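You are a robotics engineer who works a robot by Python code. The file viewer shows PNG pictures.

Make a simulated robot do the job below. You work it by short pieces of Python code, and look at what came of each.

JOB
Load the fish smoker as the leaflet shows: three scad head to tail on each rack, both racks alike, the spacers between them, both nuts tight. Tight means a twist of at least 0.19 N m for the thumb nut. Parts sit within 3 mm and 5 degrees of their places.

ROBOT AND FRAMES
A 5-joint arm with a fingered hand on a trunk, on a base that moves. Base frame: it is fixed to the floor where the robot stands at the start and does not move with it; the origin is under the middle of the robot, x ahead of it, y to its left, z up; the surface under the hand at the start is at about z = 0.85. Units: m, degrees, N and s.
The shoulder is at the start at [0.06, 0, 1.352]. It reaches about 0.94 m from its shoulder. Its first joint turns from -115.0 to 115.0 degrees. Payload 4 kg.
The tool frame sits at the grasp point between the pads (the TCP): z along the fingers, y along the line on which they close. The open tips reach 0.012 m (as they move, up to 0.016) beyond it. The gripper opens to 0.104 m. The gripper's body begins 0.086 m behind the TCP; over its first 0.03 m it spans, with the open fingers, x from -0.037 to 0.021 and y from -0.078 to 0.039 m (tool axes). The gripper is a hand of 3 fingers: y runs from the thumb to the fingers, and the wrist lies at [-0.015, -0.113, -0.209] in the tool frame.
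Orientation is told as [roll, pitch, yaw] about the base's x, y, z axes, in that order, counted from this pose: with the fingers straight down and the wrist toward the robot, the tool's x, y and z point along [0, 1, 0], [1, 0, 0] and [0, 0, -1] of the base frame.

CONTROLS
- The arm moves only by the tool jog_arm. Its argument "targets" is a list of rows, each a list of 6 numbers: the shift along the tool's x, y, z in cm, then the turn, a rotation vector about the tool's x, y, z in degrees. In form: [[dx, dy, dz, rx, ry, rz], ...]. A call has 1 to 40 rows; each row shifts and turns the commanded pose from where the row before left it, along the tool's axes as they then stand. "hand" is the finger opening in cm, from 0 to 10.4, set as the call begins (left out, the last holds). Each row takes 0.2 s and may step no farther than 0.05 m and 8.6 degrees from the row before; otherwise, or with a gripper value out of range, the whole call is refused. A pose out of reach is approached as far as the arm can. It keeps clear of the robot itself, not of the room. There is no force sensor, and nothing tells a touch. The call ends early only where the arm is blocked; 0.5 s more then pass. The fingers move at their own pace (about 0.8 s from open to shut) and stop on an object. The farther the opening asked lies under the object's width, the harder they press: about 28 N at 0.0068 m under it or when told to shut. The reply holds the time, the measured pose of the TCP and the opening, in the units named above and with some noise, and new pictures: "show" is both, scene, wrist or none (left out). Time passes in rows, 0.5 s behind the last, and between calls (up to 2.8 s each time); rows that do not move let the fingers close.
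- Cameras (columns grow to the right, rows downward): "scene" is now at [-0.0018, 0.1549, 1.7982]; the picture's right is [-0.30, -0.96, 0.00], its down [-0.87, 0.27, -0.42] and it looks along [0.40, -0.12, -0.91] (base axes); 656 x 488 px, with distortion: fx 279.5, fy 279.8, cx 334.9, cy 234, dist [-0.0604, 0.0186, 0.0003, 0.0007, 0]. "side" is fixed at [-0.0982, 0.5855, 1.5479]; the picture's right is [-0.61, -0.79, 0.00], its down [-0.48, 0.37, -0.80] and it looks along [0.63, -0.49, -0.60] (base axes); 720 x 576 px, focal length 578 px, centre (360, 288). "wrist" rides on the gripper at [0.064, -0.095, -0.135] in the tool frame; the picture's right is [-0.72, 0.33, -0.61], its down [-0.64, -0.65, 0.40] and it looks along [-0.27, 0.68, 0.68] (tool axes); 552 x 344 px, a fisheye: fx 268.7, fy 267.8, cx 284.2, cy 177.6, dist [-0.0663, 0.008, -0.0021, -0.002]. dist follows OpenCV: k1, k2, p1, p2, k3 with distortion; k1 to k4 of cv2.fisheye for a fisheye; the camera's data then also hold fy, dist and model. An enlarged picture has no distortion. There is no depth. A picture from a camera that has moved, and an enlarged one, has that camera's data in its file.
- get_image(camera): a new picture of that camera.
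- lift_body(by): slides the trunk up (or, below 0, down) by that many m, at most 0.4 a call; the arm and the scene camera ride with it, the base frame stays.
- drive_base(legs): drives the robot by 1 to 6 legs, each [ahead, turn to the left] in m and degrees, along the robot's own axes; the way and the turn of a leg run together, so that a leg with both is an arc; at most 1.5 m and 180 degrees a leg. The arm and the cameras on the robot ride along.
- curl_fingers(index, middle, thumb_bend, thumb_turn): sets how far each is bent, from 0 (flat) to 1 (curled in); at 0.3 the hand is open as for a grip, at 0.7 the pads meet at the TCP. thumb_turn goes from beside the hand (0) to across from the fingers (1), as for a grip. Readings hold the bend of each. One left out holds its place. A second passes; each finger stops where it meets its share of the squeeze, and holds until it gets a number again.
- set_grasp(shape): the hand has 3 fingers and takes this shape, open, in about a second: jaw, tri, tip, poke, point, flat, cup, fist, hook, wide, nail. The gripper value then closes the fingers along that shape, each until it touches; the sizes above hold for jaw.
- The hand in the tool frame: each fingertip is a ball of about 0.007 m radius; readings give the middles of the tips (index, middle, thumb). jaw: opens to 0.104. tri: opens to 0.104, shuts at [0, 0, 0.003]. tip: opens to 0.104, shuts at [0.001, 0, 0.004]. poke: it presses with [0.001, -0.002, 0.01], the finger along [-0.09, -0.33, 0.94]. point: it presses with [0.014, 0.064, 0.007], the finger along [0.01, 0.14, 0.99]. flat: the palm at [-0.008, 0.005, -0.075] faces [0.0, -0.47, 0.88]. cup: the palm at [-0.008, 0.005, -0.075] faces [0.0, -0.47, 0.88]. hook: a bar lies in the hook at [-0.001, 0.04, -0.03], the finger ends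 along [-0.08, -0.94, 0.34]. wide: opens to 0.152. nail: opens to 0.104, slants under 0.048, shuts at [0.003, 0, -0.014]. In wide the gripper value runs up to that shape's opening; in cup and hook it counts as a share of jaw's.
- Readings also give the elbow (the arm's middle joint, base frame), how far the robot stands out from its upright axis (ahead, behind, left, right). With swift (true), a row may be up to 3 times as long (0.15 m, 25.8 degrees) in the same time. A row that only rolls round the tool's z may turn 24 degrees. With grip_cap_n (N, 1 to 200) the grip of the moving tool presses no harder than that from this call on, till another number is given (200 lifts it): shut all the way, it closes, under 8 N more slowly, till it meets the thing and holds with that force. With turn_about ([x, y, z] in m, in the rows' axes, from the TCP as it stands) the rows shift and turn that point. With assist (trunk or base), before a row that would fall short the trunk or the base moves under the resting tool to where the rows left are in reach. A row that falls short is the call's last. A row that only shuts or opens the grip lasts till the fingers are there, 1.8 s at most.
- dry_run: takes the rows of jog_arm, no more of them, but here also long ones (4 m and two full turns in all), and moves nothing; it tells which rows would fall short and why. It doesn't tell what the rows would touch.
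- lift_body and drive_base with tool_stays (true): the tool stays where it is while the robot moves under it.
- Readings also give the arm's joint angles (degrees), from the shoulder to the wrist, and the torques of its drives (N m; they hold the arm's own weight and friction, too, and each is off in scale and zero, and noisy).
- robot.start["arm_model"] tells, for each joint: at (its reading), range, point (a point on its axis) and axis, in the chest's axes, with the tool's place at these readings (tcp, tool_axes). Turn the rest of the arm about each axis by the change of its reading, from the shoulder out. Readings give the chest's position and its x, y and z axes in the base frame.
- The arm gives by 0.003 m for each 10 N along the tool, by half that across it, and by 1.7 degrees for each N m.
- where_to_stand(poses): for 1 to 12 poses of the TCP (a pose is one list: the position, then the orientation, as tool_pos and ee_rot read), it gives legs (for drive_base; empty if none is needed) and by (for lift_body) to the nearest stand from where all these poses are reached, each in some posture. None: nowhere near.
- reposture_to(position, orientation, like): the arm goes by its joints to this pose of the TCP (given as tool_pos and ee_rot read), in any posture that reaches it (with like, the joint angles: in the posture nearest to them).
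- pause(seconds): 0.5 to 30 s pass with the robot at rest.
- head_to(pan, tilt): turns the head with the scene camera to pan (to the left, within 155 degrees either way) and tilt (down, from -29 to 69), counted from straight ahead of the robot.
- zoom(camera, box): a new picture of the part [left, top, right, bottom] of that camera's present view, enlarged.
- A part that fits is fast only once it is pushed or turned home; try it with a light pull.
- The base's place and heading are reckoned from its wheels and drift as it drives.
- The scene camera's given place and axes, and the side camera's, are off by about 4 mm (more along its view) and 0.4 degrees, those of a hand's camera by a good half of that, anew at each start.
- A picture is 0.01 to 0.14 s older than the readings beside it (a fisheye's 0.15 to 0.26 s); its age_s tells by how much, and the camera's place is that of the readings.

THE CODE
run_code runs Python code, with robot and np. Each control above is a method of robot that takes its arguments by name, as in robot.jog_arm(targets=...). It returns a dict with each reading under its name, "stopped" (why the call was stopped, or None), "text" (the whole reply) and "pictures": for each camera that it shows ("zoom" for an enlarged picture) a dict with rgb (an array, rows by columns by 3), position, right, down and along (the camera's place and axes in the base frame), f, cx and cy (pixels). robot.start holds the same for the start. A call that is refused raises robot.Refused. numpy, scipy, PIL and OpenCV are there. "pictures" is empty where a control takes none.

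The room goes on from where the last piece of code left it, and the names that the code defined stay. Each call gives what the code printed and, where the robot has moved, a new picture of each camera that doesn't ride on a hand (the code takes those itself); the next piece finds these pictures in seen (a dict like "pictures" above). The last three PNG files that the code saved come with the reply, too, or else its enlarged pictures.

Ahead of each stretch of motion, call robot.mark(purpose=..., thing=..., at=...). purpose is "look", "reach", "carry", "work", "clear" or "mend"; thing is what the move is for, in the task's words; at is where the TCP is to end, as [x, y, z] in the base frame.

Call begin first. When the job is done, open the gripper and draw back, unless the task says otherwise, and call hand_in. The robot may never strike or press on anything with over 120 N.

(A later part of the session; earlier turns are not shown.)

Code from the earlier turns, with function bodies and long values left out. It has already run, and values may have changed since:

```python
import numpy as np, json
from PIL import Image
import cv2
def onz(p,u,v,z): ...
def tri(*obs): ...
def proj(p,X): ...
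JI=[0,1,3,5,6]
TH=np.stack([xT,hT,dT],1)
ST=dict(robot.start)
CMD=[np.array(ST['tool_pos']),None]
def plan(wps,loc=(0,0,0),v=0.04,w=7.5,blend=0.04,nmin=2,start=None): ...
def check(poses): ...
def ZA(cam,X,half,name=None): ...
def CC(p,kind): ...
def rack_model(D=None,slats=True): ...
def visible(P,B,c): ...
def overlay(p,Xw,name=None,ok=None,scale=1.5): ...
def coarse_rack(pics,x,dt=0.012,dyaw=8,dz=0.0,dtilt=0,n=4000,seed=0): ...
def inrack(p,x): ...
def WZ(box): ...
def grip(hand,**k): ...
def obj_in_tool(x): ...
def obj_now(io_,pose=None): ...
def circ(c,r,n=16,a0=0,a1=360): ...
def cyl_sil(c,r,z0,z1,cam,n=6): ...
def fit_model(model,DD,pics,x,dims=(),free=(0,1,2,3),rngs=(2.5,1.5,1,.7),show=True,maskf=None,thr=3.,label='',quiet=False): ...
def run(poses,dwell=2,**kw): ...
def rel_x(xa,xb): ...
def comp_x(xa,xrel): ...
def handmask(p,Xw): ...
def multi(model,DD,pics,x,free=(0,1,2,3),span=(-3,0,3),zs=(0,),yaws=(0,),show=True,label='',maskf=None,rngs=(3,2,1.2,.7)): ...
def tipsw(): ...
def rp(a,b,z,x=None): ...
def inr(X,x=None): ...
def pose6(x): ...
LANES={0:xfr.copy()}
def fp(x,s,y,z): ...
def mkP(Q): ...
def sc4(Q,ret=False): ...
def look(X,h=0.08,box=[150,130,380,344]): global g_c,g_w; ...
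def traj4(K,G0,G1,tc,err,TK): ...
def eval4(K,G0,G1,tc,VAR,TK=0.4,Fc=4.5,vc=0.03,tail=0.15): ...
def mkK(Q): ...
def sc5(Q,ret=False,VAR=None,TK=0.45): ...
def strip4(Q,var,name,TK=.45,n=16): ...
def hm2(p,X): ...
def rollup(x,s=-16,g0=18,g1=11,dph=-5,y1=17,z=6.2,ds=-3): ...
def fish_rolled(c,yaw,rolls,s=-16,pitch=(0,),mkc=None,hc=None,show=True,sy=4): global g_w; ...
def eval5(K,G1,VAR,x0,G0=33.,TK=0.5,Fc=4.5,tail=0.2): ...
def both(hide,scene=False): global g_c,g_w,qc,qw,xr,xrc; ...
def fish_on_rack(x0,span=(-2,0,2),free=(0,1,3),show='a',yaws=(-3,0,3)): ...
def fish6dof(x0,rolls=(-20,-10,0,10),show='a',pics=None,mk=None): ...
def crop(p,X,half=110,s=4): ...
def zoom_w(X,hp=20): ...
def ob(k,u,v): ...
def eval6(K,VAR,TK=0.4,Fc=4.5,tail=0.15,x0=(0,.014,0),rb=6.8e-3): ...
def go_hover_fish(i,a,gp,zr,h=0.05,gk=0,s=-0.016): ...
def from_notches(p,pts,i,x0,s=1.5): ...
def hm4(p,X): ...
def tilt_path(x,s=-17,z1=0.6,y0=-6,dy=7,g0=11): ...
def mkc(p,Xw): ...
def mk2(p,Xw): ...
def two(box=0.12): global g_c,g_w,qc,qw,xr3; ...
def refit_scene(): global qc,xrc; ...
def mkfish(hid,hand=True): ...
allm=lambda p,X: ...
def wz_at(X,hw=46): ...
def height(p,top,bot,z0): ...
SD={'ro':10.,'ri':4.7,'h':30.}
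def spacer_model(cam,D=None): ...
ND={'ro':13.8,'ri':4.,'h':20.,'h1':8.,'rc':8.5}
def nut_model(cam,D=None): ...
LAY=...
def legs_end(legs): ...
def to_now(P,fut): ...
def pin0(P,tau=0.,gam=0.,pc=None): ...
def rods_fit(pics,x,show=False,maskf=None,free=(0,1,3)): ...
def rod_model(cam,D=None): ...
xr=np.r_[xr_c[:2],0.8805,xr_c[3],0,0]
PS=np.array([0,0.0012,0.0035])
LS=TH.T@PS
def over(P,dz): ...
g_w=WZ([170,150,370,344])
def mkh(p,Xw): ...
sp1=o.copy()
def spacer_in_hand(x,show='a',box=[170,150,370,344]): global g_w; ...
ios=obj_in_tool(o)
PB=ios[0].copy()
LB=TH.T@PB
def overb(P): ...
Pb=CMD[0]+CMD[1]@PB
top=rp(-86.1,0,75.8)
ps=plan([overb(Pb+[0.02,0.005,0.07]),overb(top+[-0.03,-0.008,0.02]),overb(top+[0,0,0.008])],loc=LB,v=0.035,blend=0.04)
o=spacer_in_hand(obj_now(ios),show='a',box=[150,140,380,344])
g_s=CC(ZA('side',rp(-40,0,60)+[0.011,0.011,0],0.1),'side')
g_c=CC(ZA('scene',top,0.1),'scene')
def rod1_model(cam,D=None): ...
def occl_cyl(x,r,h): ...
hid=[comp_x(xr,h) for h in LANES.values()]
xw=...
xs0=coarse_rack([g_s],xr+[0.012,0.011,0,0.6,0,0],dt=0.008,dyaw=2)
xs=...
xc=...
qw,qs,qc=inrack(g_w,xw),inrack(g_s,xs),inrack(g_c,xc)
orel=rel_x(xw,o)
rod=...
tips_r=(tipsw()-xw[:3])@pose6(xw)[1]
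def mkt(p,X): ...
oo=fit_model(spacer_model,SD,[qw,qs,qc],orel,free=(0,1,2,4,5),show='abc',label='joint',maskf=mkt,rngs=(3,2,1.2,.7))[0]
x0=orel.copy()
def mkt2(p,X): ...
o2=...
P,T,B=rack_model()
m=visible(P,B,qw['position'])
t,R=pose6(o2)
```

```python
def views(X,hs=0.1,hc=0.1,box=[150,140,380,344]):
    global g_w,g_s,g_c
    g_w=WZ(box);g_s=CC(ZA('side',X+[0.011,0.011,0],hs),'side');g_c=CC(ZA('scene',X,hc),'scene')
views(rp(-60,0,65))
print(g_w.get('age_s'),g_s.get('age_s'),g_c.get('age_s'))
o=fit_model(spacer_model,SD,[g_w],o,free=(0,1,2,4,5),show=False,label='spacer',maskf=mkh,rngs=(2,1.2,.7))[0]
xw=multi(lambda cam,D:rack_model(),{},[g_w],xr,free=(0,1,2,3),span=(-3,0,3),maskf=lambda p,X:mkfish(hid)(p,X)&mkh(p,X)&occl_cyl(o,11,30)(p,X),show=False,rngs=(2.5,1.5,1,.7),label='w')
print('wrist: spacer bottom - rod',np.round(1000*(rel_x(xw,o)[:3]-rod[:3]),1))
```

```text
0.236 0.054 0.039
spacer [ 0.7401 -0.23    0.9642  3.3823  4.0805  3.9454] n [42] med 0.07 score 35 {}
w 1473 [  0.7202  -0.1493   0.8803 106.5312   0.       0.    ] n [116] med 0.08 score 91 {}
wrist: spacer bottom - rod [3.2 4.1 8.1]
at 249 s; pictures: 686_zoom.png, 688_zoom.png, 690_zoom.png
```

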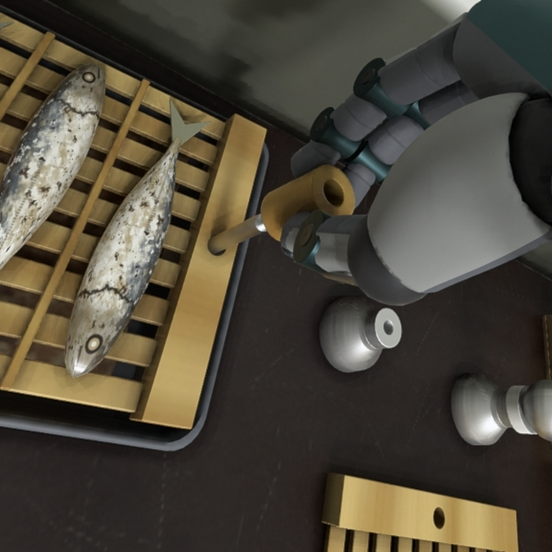

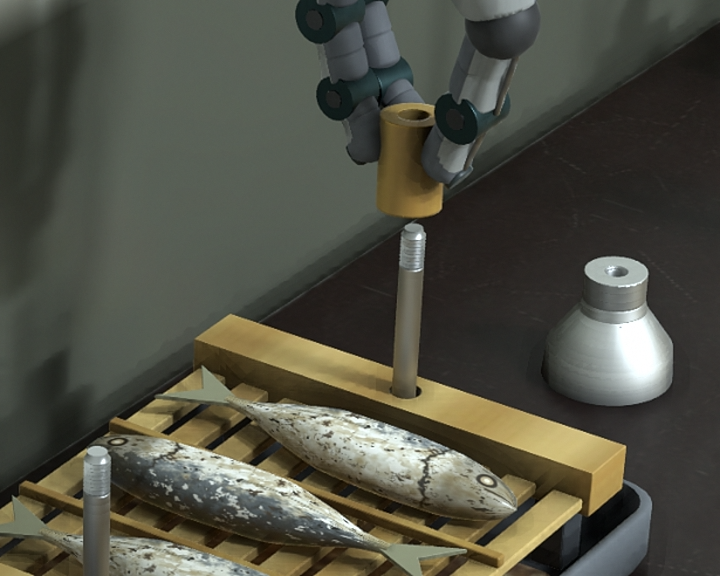

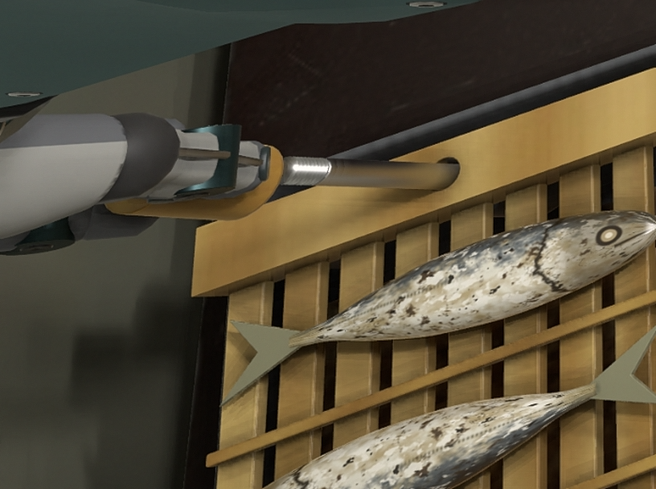

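```python
Rr=pose6(xr)[1]
Pb=CMD[0]+CMD[1]@PB
Pt=Pb+Rr@np.array([-0.0042,0.0003,-0.0055])
wp,inf=pin0(Pt,-3.8,-2.2,pc=PB);print(inf)
run(plan([wp],loc=LB,v=0.004,w=3),dwell=2)
def spacer_vs_rod(sg,x0,show='bc'):
    global qs,qc,qw,xs,xc,xw,tips_r
    views(rp(sg*60,0,65))
    xs=multi(lambda cam,D:rack_model(),{},[g_s],xs,free=(0,1,3),span=(0,),maskf=mkfish([comp_x(xs,h) for h in LANES.values()],False),show=False,rngs=(2,1.2,.7),label='s')
    xc=multi(lambda cam,D:rack_model(),{},[g_c],xc,free=(0,1,3),span=(-1,0,1),maskf=lambda p,X:mkfish(hid,False)(p,X)&(proj(p,X)[:,0]>260),show=False,rngs=(2,1.2,.7),label='c')
    xw=multi(lambda cam,D:rack_model(),{},[g_w],xr,free=(0,1,2,3),span=(-3,0,3),maskf=lambda p,X:mkfish(hid)(p,X)&mkh(p,X),show=False,rngs=(2.5,1.5,1,.7),label='w')
    qw,qs,qc=inrack(g_w,xw),inrack(g_s,xs),inrack(g_c,xc);tips_r=(tipsw()-xw[:3])@pose6(xw)[1]
    ow=fit_model(spacer_model,SD,[g_w],x0,free=(0,1,2,4,5),show=False,label='spacer w',maskf=mkh,rngs=(2,1.2,.7))[0];orel=rel_x(xw,ow)
    rod=np.array([sg*0.087+0.0007,-0.0003,0.0758])
    print('wrist: bottom',np.round(1000*(orel[:3]-rod),1),'top',np.round(1000*(fp(orel,0,0,30)-rod),1))
    oo=fit_model(spacer_model,SD,[qw,qs],orel,free=(0,1,2,4,5),show='ab',label='w+s',maskf=mkt,rngs=(2,1.2,.7))[0]
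    print('w+s: bottom',np.round(1000*(oo[:3]-rod),1),'top',np.round(1000*(fp(oo,0,0,30)-rod),1))
    t,R=pose6(oo);overlay(qc,spacer_model(R.T@(qc['position']-t))[0]@R.T+t,'c.png');return oo,rod
oo,rod_=spacer_vs_rod(-1,obj_now(obj_in_tool(o)) if False else obj_now(ios))
```

```text
{'az': np.float64(1.5940248035105282), 'roll': np.float64(5.9957729774549025), 'lat': np.float64(-8.067455821486204e-16), 'reach': np.float64(0.5866770703394835), 'phi': 6.383623661999377}
t 249.9 stopped None pos [ 0.7392 -0.2331  0.985 ] err mm [ 0.8 -0.   1.7] deg [-0.   -0.   -0.08] q [-78.7  42.   78.1  20.4  -5.9] chest [0.0237, -0.2056, 1.1076]
s 1134 [  0.7267  -0.1363   0.8805 106.5065  -0.      -0.    ] n [100] med 0.14 score 69 {}
c 851 [  0.7154  -0.1477   0.8805 106.4867   0.       0.    ] n [64] med 0.08 score 53 {}
w 1325 [  0.7156  -0.1509   0.8804 106.541    0.       0.    ] n [108] med 0.07 score 84 {}
spacer w [ 0.7408 -0.2338  0.959   8.1068 -0.234   1.4863] n [40] med 0.05 score 34 {}
wrist: bottom [-0.3 -0.2  2.7] top [-0.3 -1.  32.7]
w+s [ -0.0853   0.0009   0.0812 -98.4341  -1.1022   1.4835] n [39, 56] med 0.11 score 65 {}
w+s: bottom [1.  1.2 5.4] top [ 1.5  0.4 35.4]
at 250 s; pictures: scene, side, a.png, b.png, c.png
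```

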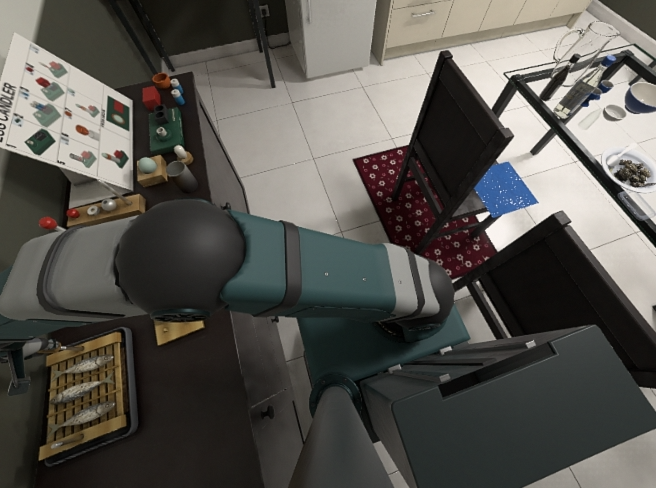

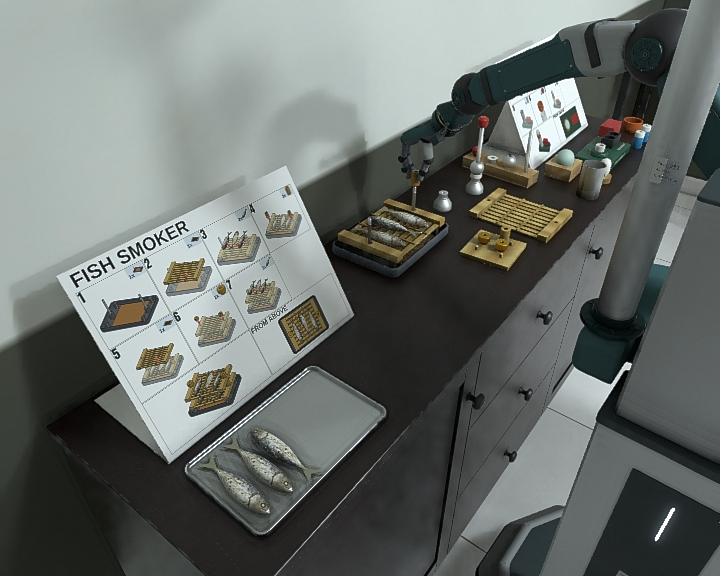

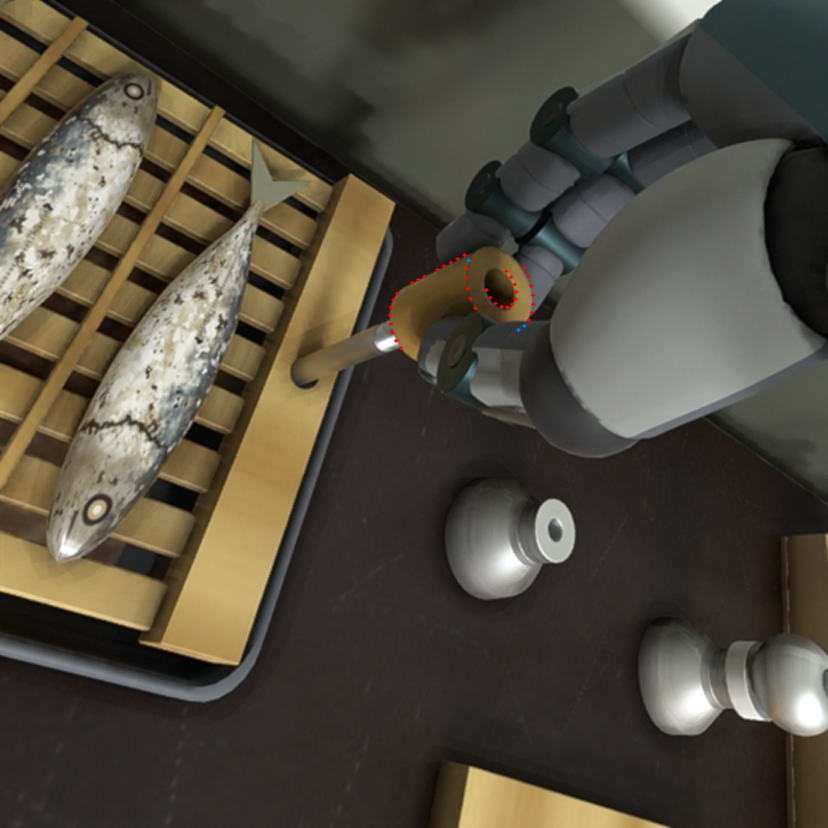

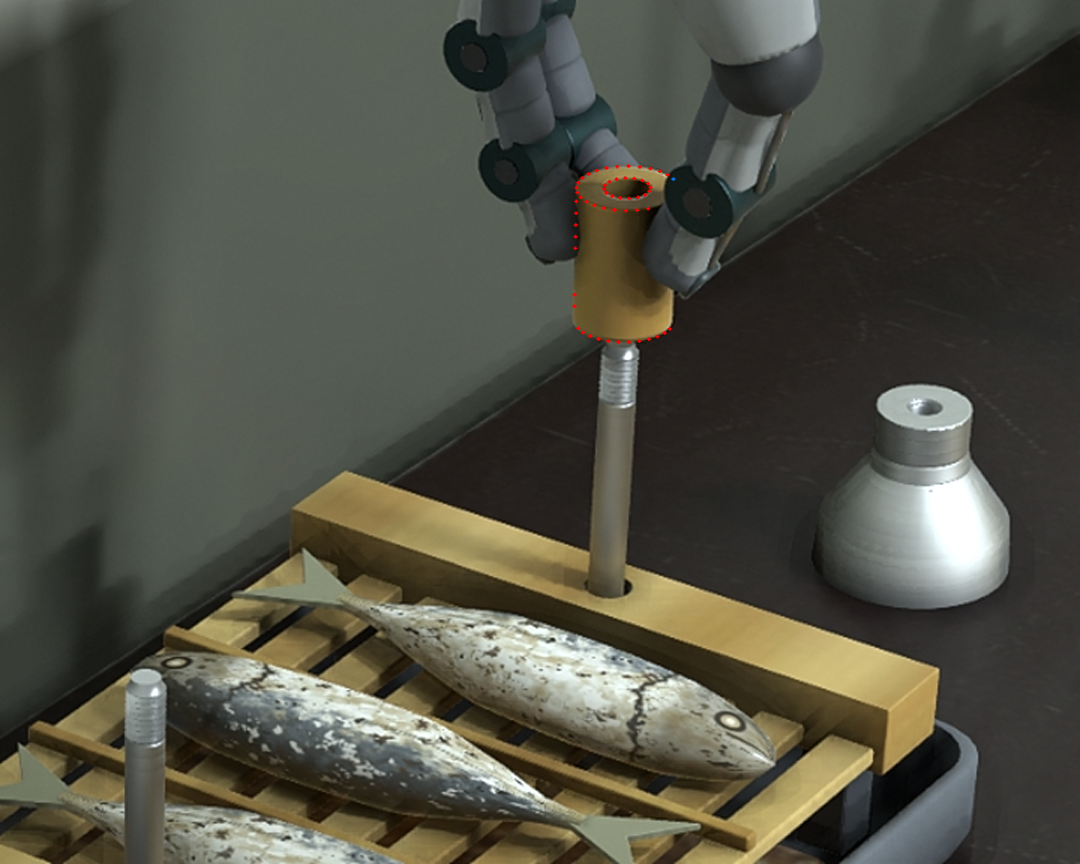

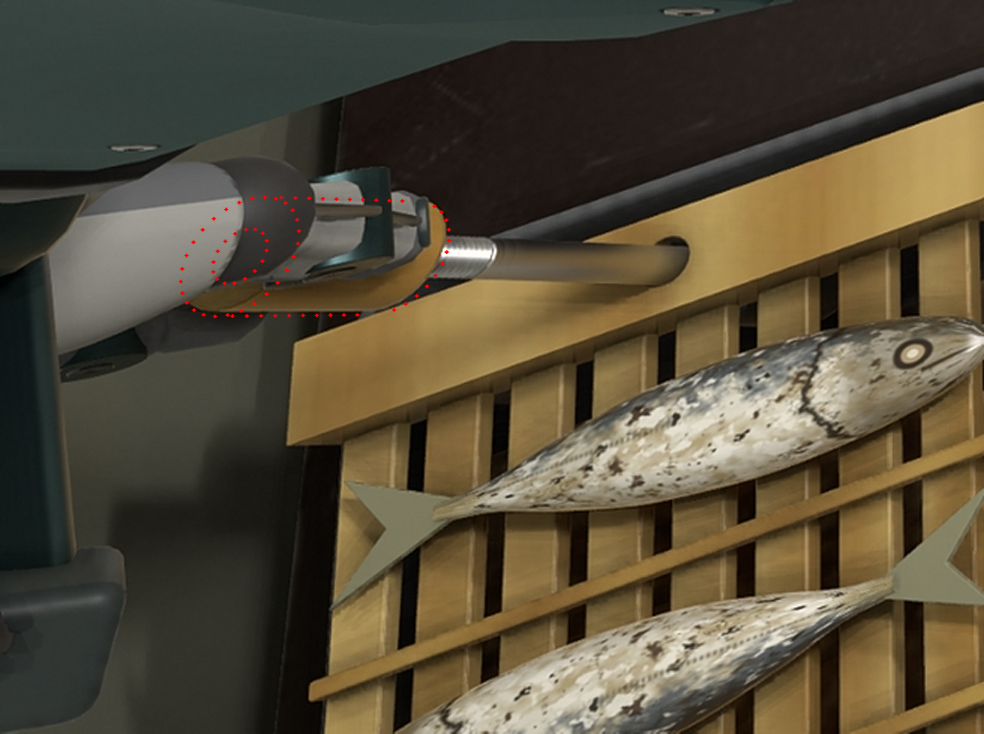

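```python
Pt2=Pt+Rr@np.array([-0.0002,0.0002,-0.016])
run(plan([pin0(Pt2,-3.8,-2.2,pc=PB)[0]],loc=LB,v=0.005,w=3),dwell=1)
o_=spacer_in_hand(obj_now(ios),show='a',box=[150,140,380,344]);print(np.array(ST['joint torques'])[JI])
```

```text
t 251.5 stopped None pos [ 0.7385 -0.2337  0.9682] err mm [ 0.2 -0.4  0.9] deg [-0.   -0.   -0.07] q [-78.6  43.3  78.8  18.6  -6. ] chest [0.0236, -0.2055, 1.1076]
spacer [ 0.7407 -0.2344  0.9427  8.0951 -0.084   1.6148] n [41] med 0.08 score 35 {}
bottom in tool [ 0.3  1.4 24.7] top [-1.6  3.4 -5.2]
[  0.48 -20.12  -8.93  -0.77  -0.02]
at 252 s; pictures: scene, side, a.png
```

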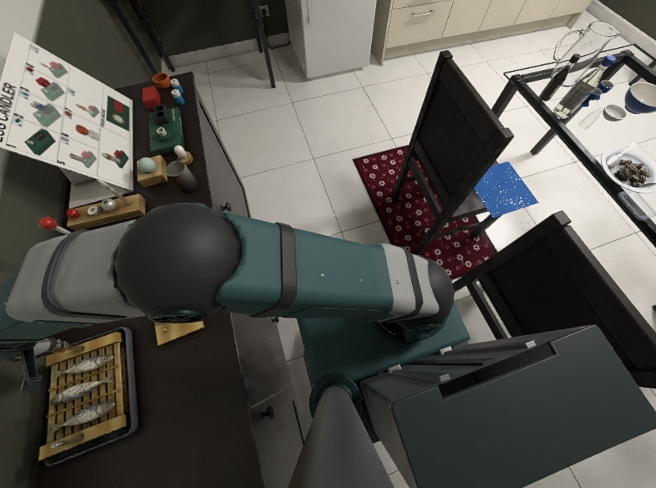

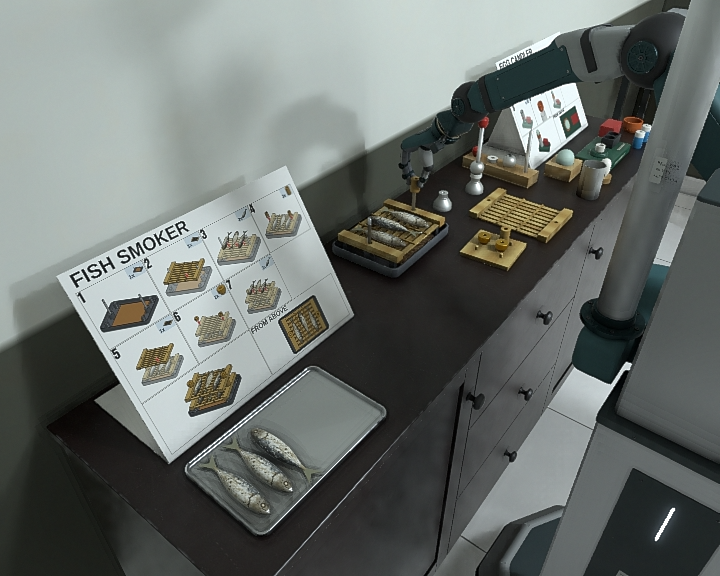

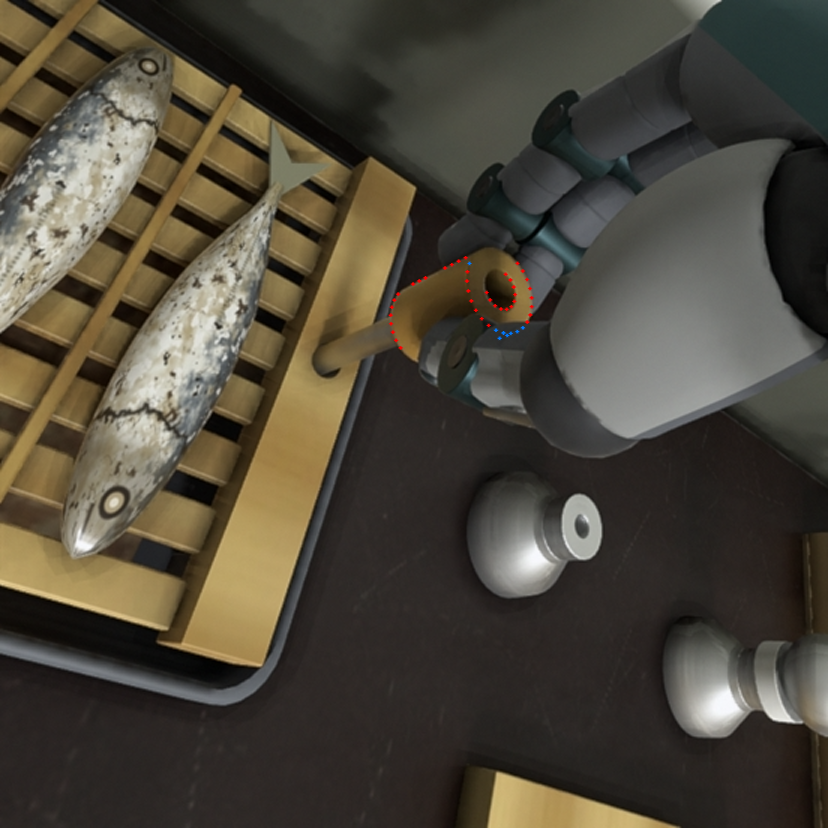

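```python
Pt3=Pt2+[0,0,0.8968-0.9427]
run(plan([pin0(Pt3,-3.8,-2.2,pc=PB)[0]],loc=LB,v=0.015,w=3),dwell=1)
robot.mark(purpose='clear',thing='spacer',at=list(map(float,Pt3+[0,0,0.08])))
grip(3.6)
Pc=CMD[0]+CMD[1]@PS
s2=np.r_[sp1[:2]+(LAY['s2']-LAY['s1'])[:2],sp1[2],0,0,0];Pg=s2[:3]+[0,0,0.0208]
robot.mark(purpose='reach',thing='spacer',at=list(map(float,Pg)))
ps=plan([pin0(Pc+[0,0,0.066],-3.8,-2.2,pc=PS)[0],over(Pg,0.07),over(Pg,0.026)],loc=LS,v=0.035,blend=0.018);check(ps)
print([round(inr(p[0])[2]) for p in ps],[round(inr(p[0])[1]) for p in ps])
run(ps,dwell=2)
g_w=WZ([170,150,370,344])
o=multi(spacer_model,SD,[g_w],s2,free=(0,1,2),span=(-3,0,3),show='a',label='spacer 2',maskf=mkh);print(np.round(1000*(o[:3]-s2[:3]),1))
```

```text
t 252.8 stopped None pos [ 0.7392 -0.2338  0.9213] err mm [ 0.9 -0.5 -0.1] deg [-0.   -0.   -0.06] q [-78.7  47.3  79.7  13.6  -5.9] chest [0.0238, -0.2055, 1.1076]
t 254.0 width 0.0371 tips [[8.4, 25.5, 4.1], [-9.3, 25.3, 4.5], [-0.3, -26.3, 2.6]] pos [0.7391, -0.2338, 0.9216] [  0.63 -21.03  -8.45  -0.83  -0.05]
n 11 reach 0.414..0.584 roll [6. 0.] az [  2. -10.]
[54, 81, 104, 99, 94, 89, 84, 78, 63, 41, 30] [3, 3, 18, 50, 82, 114, 146, 178, 204, 205, 205]
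t 256.7 stopped None pos [ 0.5589 -0.3436  0.9099] err mm [-0.  -1.2 -0.4] deg [ 0.12  0.08 -0.11] q [-66.9  26.9 119.6  -3.5   0.2] chest [0.0236, -0.2055, 1.1076]
spacer 2 516 [ 0.5599 -0.3441  0.8603  0.      0.      0.    ] n [55] med 0.08 score 45 {}
[-0.2 -1.4  0.3]
at 257 s; pictures: scene, side, a.png
```

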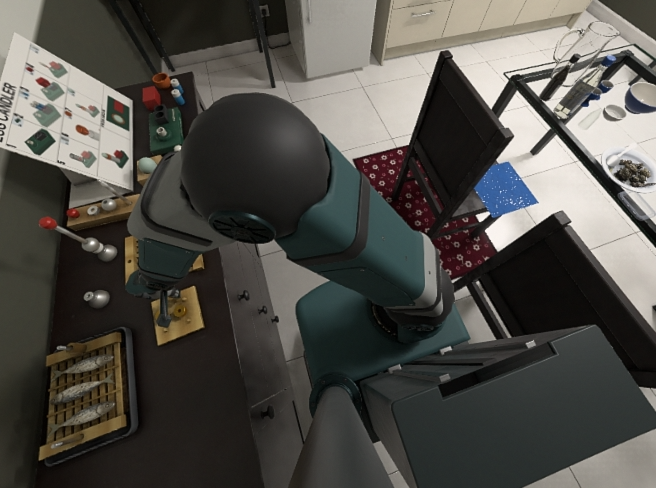

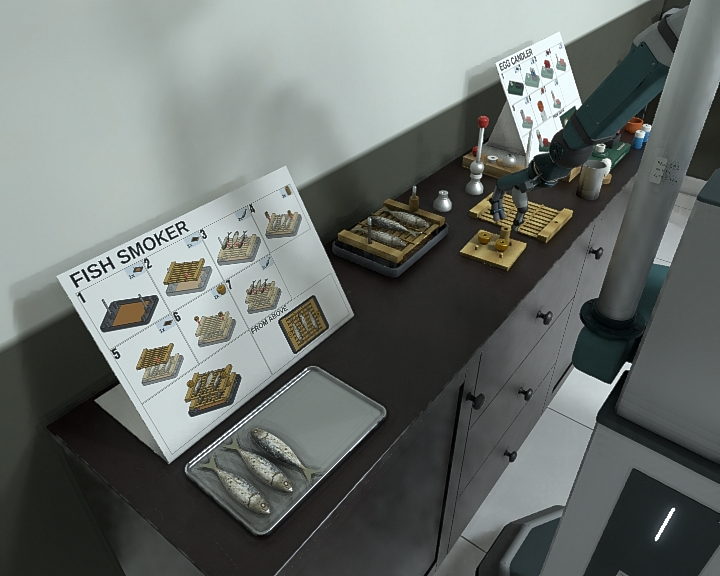

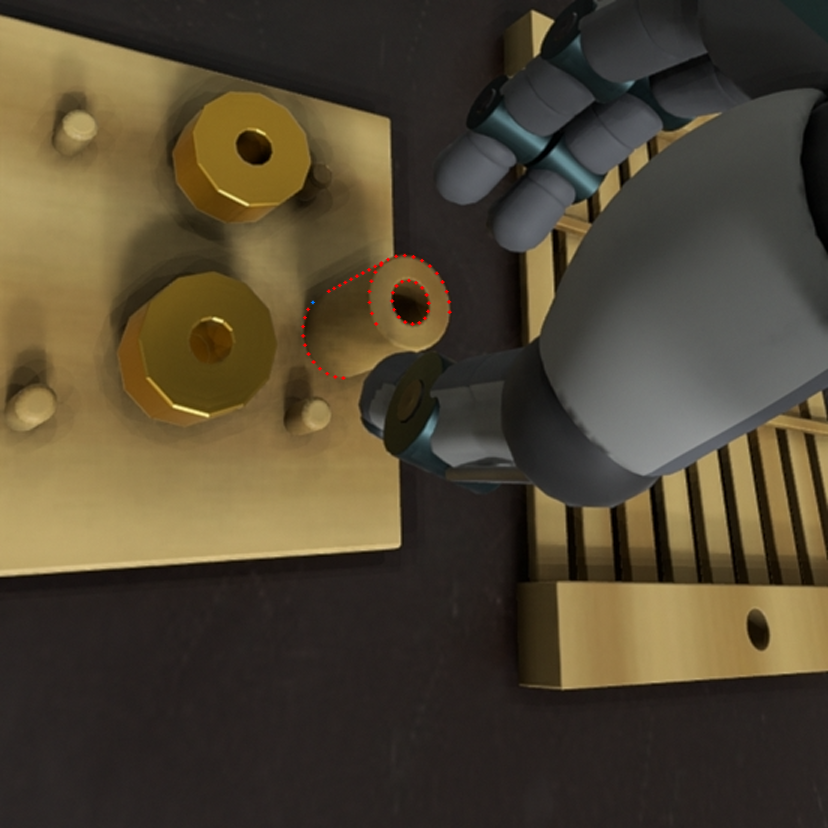

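```python
s2=o.copy();zb=0.860
nA=fit_model(nut_model,ND,[g_w],np.r_[onz(g_w,254/1.5,147/1.5,zb+0.0202)[:2],zb,0,0,0],free=(0,1,2),show=False,label='nutA')[0]
nB=fit_model(nut_model,ND,[g_w],np.r_[onz(g_w,212/1.5,340/1.5,zb+0.0202)[:2],zb,0,0,0],free=(0,1,2),show=False,label='nutB')[0]
g_nuts=g_w
Pg=s2[:3]+[0,0,0.0205]
run(plan([over(Pg,0)],loc=LS,v=0.012),dwell=0)
grip(0,grip_cap_n=12)
robot.mark(purpose='carry',thing='spacer',at=list(map(float,rp(87,0,37))))
xr=xw.copy();top=rp(87.7,-0.3,75.8)
Pb=CMD[0]+CMD[1]@PB
ps=plan([overb(Pb+[0,0,0.055]),pin0(top+[-0.05,-0.03,0.016],-3,-1.5,pc=PB)[0],pin0(top+[0,0,0.007],-3.5,-2,pc=PB)[0]],loc=LB,v=0.035,blend=0.03);check(ps)
print([inr(p[0]+p[1]@PB).round().tolist() for p in ps])
run(ps,dwell=2)
hid=[comp_x(xr,h) for h in LANES.values()]
oo,rod_=spacer_vs_rod(1,obj_now(ios))
```

```text
nutA [ 0.5804 -0.301   0.8605  0.      0.      0.    ] n [81] med 0.10 score 64 {}
nutB [ 0.5385 -0.3097  0.858   0.      0.      0.    ] n [76] med 0.16 score 50 {}
t 257.9 stopped None pos [ 0.5591 -0.3431  0.8842] err mm [ 0.4  0.7 -0.1] deg [-0.    0.   -0.05] q [-66.7  30.3 119.7  -7.1   0. ] chest [0.0237, -0.2056, 1.1076]
t 259.4 width 0.0122 tips [[8.9, 12.6, 3.8], [-8.7, 8.4, 3.6], [0.8, -17.8, 2.5]] pos [0.559, -0.3431, 0.8846] [  0.53 -15.59  -6.17  -0.66  -0.07]
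n 13 reach 0.414..0.567 roll [-0.  6.] az [-10.  16.]
[[-141.0, 204.0, -8.0], [-140.0, 203.0, 19.0], [-120.0, 190.0, 40.0], [-94.0, 172.0, 47.0], [-67.0, 153.0, 54.0], [-41.0, 135.0, 61.0], [-14.0, 117.0, 68.0], [12.0, 98.0, 75.0], [39.0, 80.0, 82.0], [64.0, 60.0, 89.0], [80.0, 31.0, 88.0], [85.0, 10.0, 84.0], [88.0, -0.0, 83.0]]
t 262.6 stopped None pos [ 0.6866 -0.0661  0.9894] err mm [-1.7  0.1  1.7] deg [ 0.09  0.03 -0.05] q [-93.   38.3  83.9  18.7  -5.3] chest [0.0235, -0.2056, 1.1076]
s 1243 [  0.727   -0.1374   0.8805 106.6033  -0.      -0.    ] n [144] med 0.21 score 82 {}
c 251 [  0.7157  -0.1464   0.8805 106.4577   0.       0.    ] n [30] med 0.03 score 20 {}
w 1492 [  0.7158  -0.1508   0.8804 106.5536   0.       0.    ] n [146] med 0.10 score 102 {}
spacer w [ 0.6792 -0.0659  0.9738 22.0901 -2.893   7.8335] n [35] med 0.15 score 21 {}
wrist: bottom [ 4.  11.2 17.6] top [ 5.9  7.3 47.3]
w+s [  0.0923   0.0112   0.0939 -84.4634  -1.7567   7.8982] n [32, 31] med 0.16 score 39 {}
w+s: bottom [ 4.6 11.5 18.1] top [ 5.9  7.5 47.8]
at 263 s; pictures: scene, side, a.png, b.png, c.png
```

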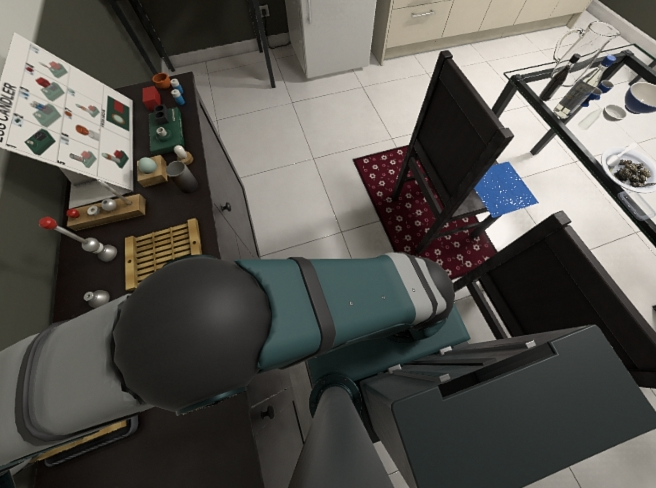

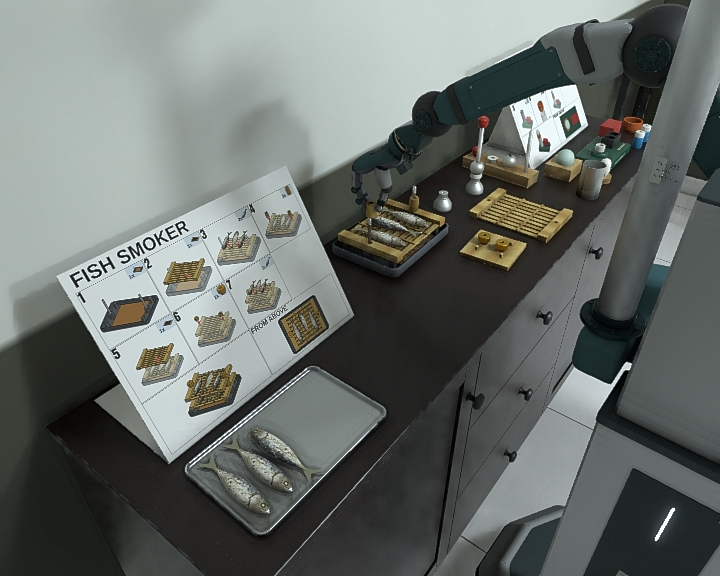

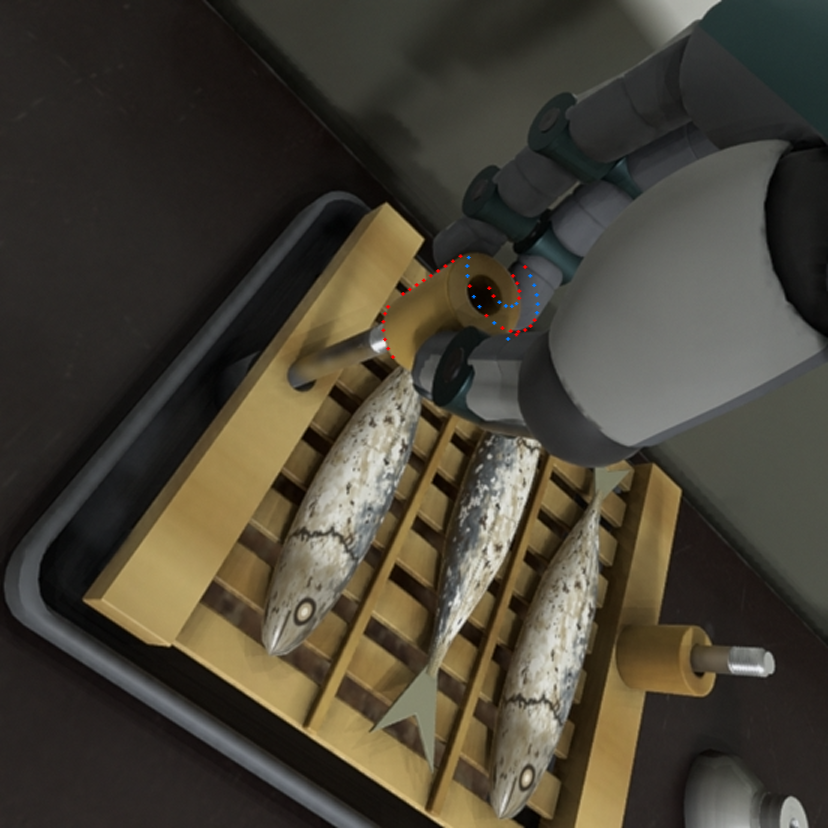

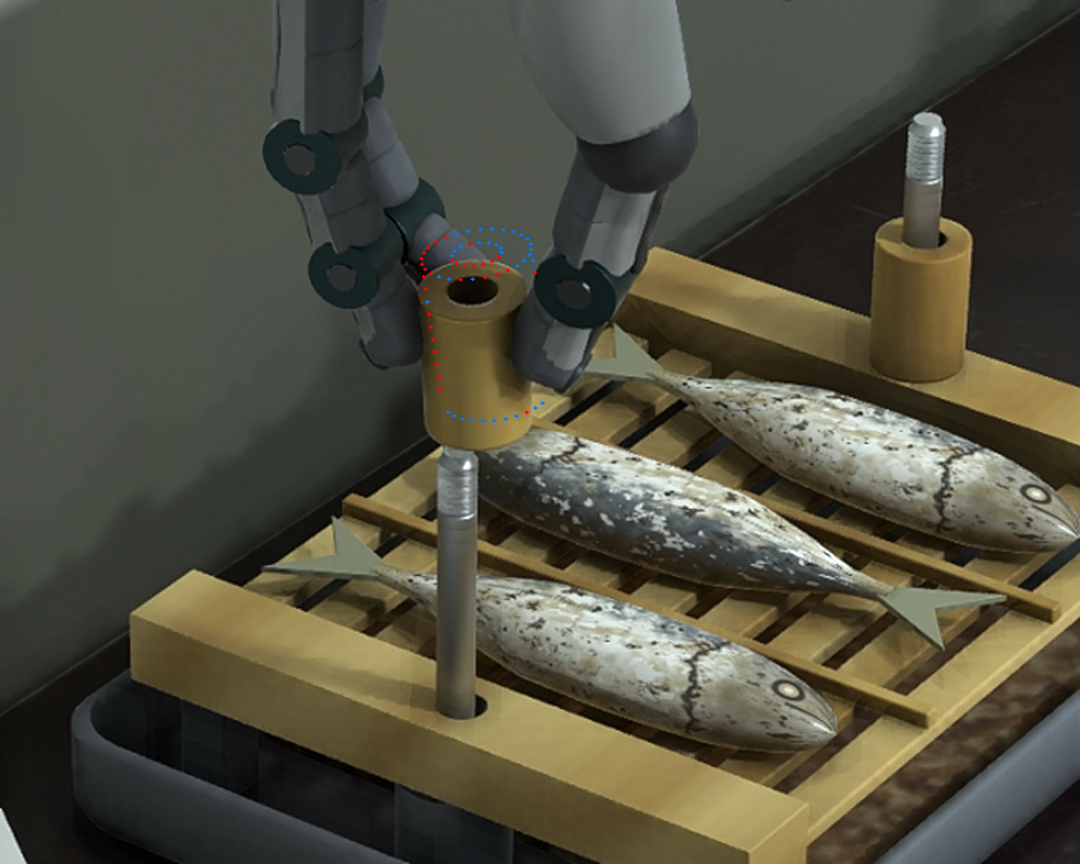

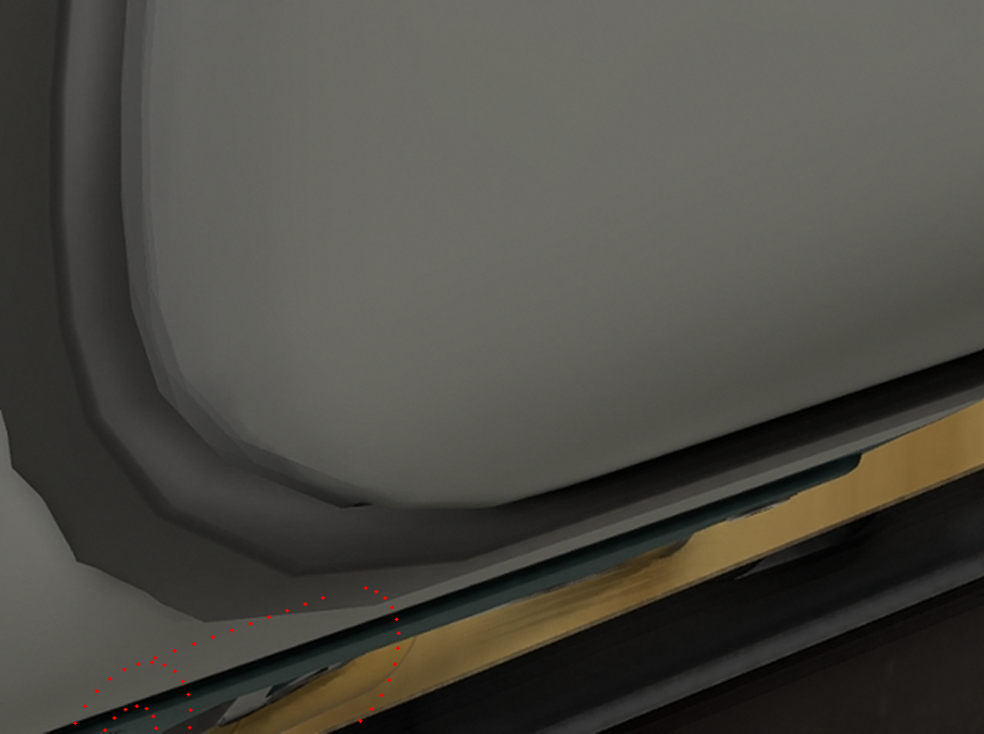

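```python
xs=multi(lambda cam,D:rack_model(),{},[g_s],np.array([0.7267,-0.1363,0.8805,106.55,0,0]),free=(0,1,3),span=(-1,0,1),maskf=mkfish([comp_x(xs,h) for h in LANES.values()],False),show=False,rngs=(1.2,.7),label='s');qs=inrack(g_s,xs)
T_,e=tri((qw,484/1.5,295/1.5),(qs,473/1.5,290/1.5));print(np.round(1000*T_,1),e)
x0=np.r_[T_-[0,0,0.03],0,0,0]
best=None
for r4 in(-4,0,4):
  for r5 in(-4,0,4):
    x=x0.copy();x[4:]=r4,r5;x[:3]=T_-pose6(x)[1]@[0,0,0.03]
    f=fit_model(spacer_model,SD,[qw,qs],x,free=(0,1,2,4,5),show=False,quiet=True,maskf=mkt,rngs=(2,1.2,.7))
    if best is None or f[2]>best[2]: best=f
oo=fit_model(spacer_model,SD,[qw,qs],best[0],free=(0,1,2,4,5),show='ab',maskf=mkt,rngs=(.7,))[0]
rod=fit_model(rod1_model,{'z0':-55,'top':0},[qw,qs],np.array([0.0877,0,0.0758,0,0,0]),free=(0,1),show=False,label='rod',maskf=occl_cyl(oo,12,30))[0]
rod=fit_model(rod1_model,{'z0':-55,'top':0},[qw,qs],np.array([0.0877,rod[1],0.0758,0,0,0]),free=(1,),show=False,label='rod',maskf=occl_cyl(oo,12,30))[0]
print('bottom',np.round(1000*(oo[:3]-rod[:3]),1),'top',np.round(1000*(fp(oo,0,0,30)-rod[:3]),1))
ow=fit_model(spacer_model,SD,[qw],oo,free=(0,1,2,4,5),show=False,maskf=mkt,rngs=(1,.7))[0];print('wrist only',np.round(1000*(ow[:3]-rod[:3]),1),np.round(1000*(fp(ow,0,0,30)-rod[:3]),1))
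print(np.round(1000*(comp_x(xw,oo)[:3]-CMD[0])@CMD[1],1))
```

```text
s 1223 [  0.7269  -0.1374   0.8805 106.5418   0.       0.    ] n [140] med 0.19 score 81 {}
[ 91.9   5.3 114.5] 5.900776357336217e-05
 [ 0.0885  0.0043  0.0845  0.     -1.2341  6.1312] n [49, 60] med 0.08 score 88 {}
rod [ 0.0877 -0.001   0.0758  0.      0.      0.    ] n [33, 44] med 0.09 score 60 {}
rod [ 0.0877 -0.001   0.0758  0.      0.      0.    ] n [33, 44] med 0.08 score 60 {}
bottom [0.8 5.3 8.7] top [ 4.   6.  38.5]
 [ 0.0879  0.0032  0.083   0.     -0.8439  6.1088] n [49] med 0.07 score 42 {}
wrist only [0.2 4.2 7.2] [ 3.4  4.7 37. ]
[ 1.1 -2.8 22.7]
at 263 s; pictures: a.png, b.png
```

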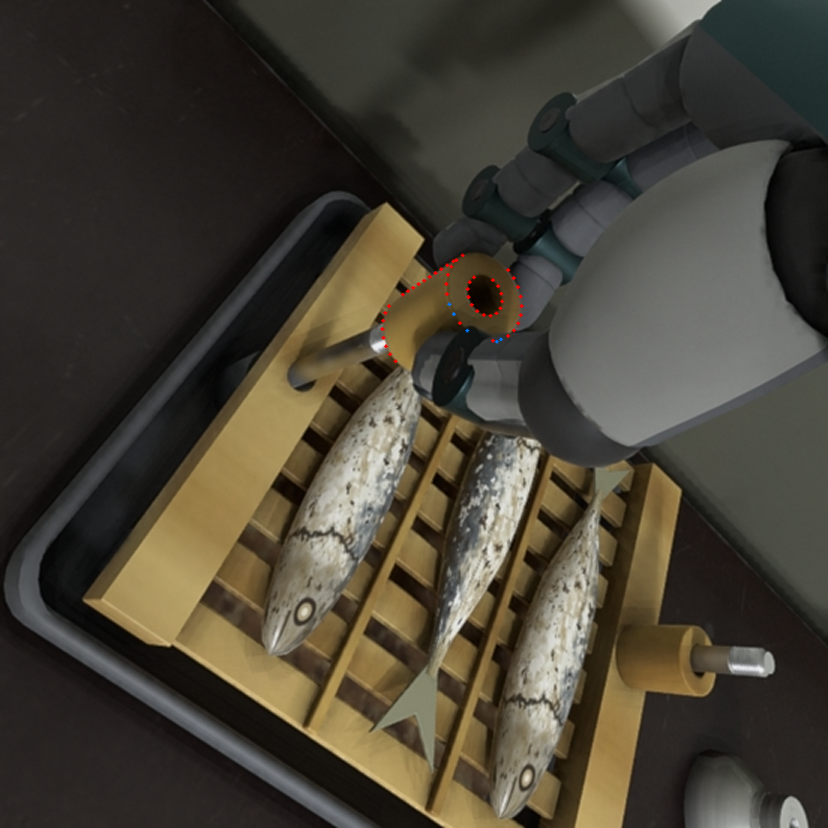

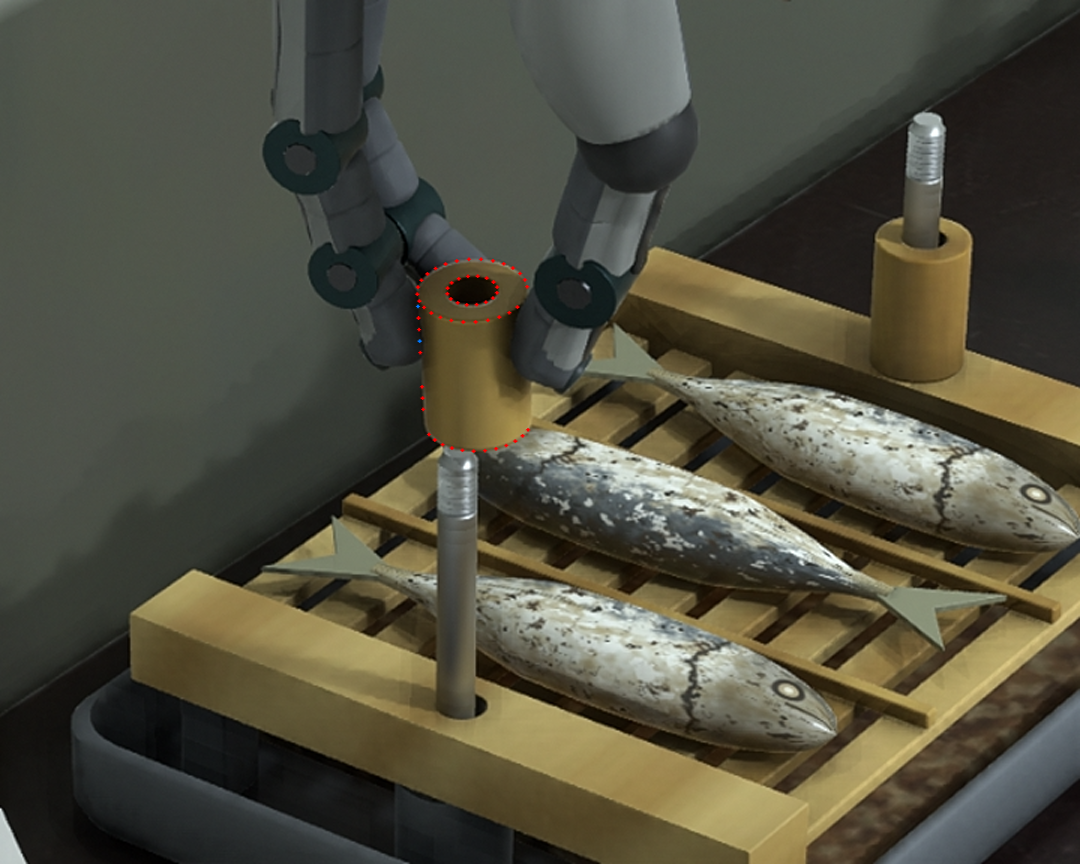

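```python
ow_w=comp_x(xw,(oo+ow)/2);ios=obj_in_tool(ow_w);PB=ios[0].copy();LB=TH.T@PB
Pt=ow_w[:3]+Rr@np.array([-0.0005,-0.0043,-0.0045]);tg=(2.6,-0.8)
run(plan([pin0(Pt,*tg,pc=PB)[0]],loc=LB,v=0.004,w=4),dwell=2)
views(rp(60,0,65))
xw=multi(lambda cam,D:rack_model(),{},[g_w],xr,free=(0,1,2,3),span=(-2,0,2),maskf=lambda p,X:mkfish(hid)(p,X)&mkh(p,X),show=False,rngs=(2.5,1.5,1,.7),label='w')
xs=multi(lambda cam,D:rack_model(),{},[g_s],xs,free=(0,1,3),span=(0,),maskf=mkfish([comp_x(xs,h) for h in LANES.values()],False),show=False,rngs=(1.2,.7),label='s')
qw,qs=inrack(g_w,xw),inrack(g_s,xs);tips_r=(tipsw()-xw[:3])@pose6(xw)[1]
oo=multi(spacer_model,SD,[qw,qs],rel_x(xw,obj_now(ios)),free=(0,1,2,4,5),span=(-1,0,1),show='ab',maskf=mkt,rngs=(2,1.2,.7))
print('bottom',np.round(1000*(oo[:3]-rod[:3]),1),'top',np.round(1000*(fp(oo,0,0,30)-rod[:3]),1))
ow=fit_model(spacer_model,SD,[qw],oo,free=(0,1,2,4,5),show=False,maskf=mkt,rngs=(1,.7))[0];print('wrist only',np.round(1000*(ow[:3]-rod[:3]),1),np.round(1000*(fp(ow,0,0,30)-rod[:3]),1))
```

```text
t 264.2 stopped None pos [ 0.6933 -0.0693  0.9841] err mm [-0.4 -1.3  1. ] deg [ 0.14 -0.18 -0.06] q [-92.2  39.6  82.3  20.    4.3] chest [0.0236, -0.2056, 1.1076]
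w 1582 [  0.7154  -0.1506   0.8791 106.6167   0.       0.    ] n [145] med 0.12 score 102 {}
s 1222 [  0.7269  -0.1374   0.8805 106.582    0.       0.    ] n [145] med 0.20 score 81 {}
 895 [ 0.0876 -0.0001  0.08   -8.4745  1.8792 -0.3865] n [51, 59] med 0.13 score 72 {}
bottom [-0.1  1.   4.2] top [-0.5  0.  34.2]
 [ 0.0872 -0.0012  0.0794 -8.4745  1.8317 -0.053 ] n [48] med 0.07 score 40 {}
wrist only [-0.5 -0.2  3.6] [-0.7 -1.1 33.6]
at 264 s; pictures: scene, side, a.png, b.png
```

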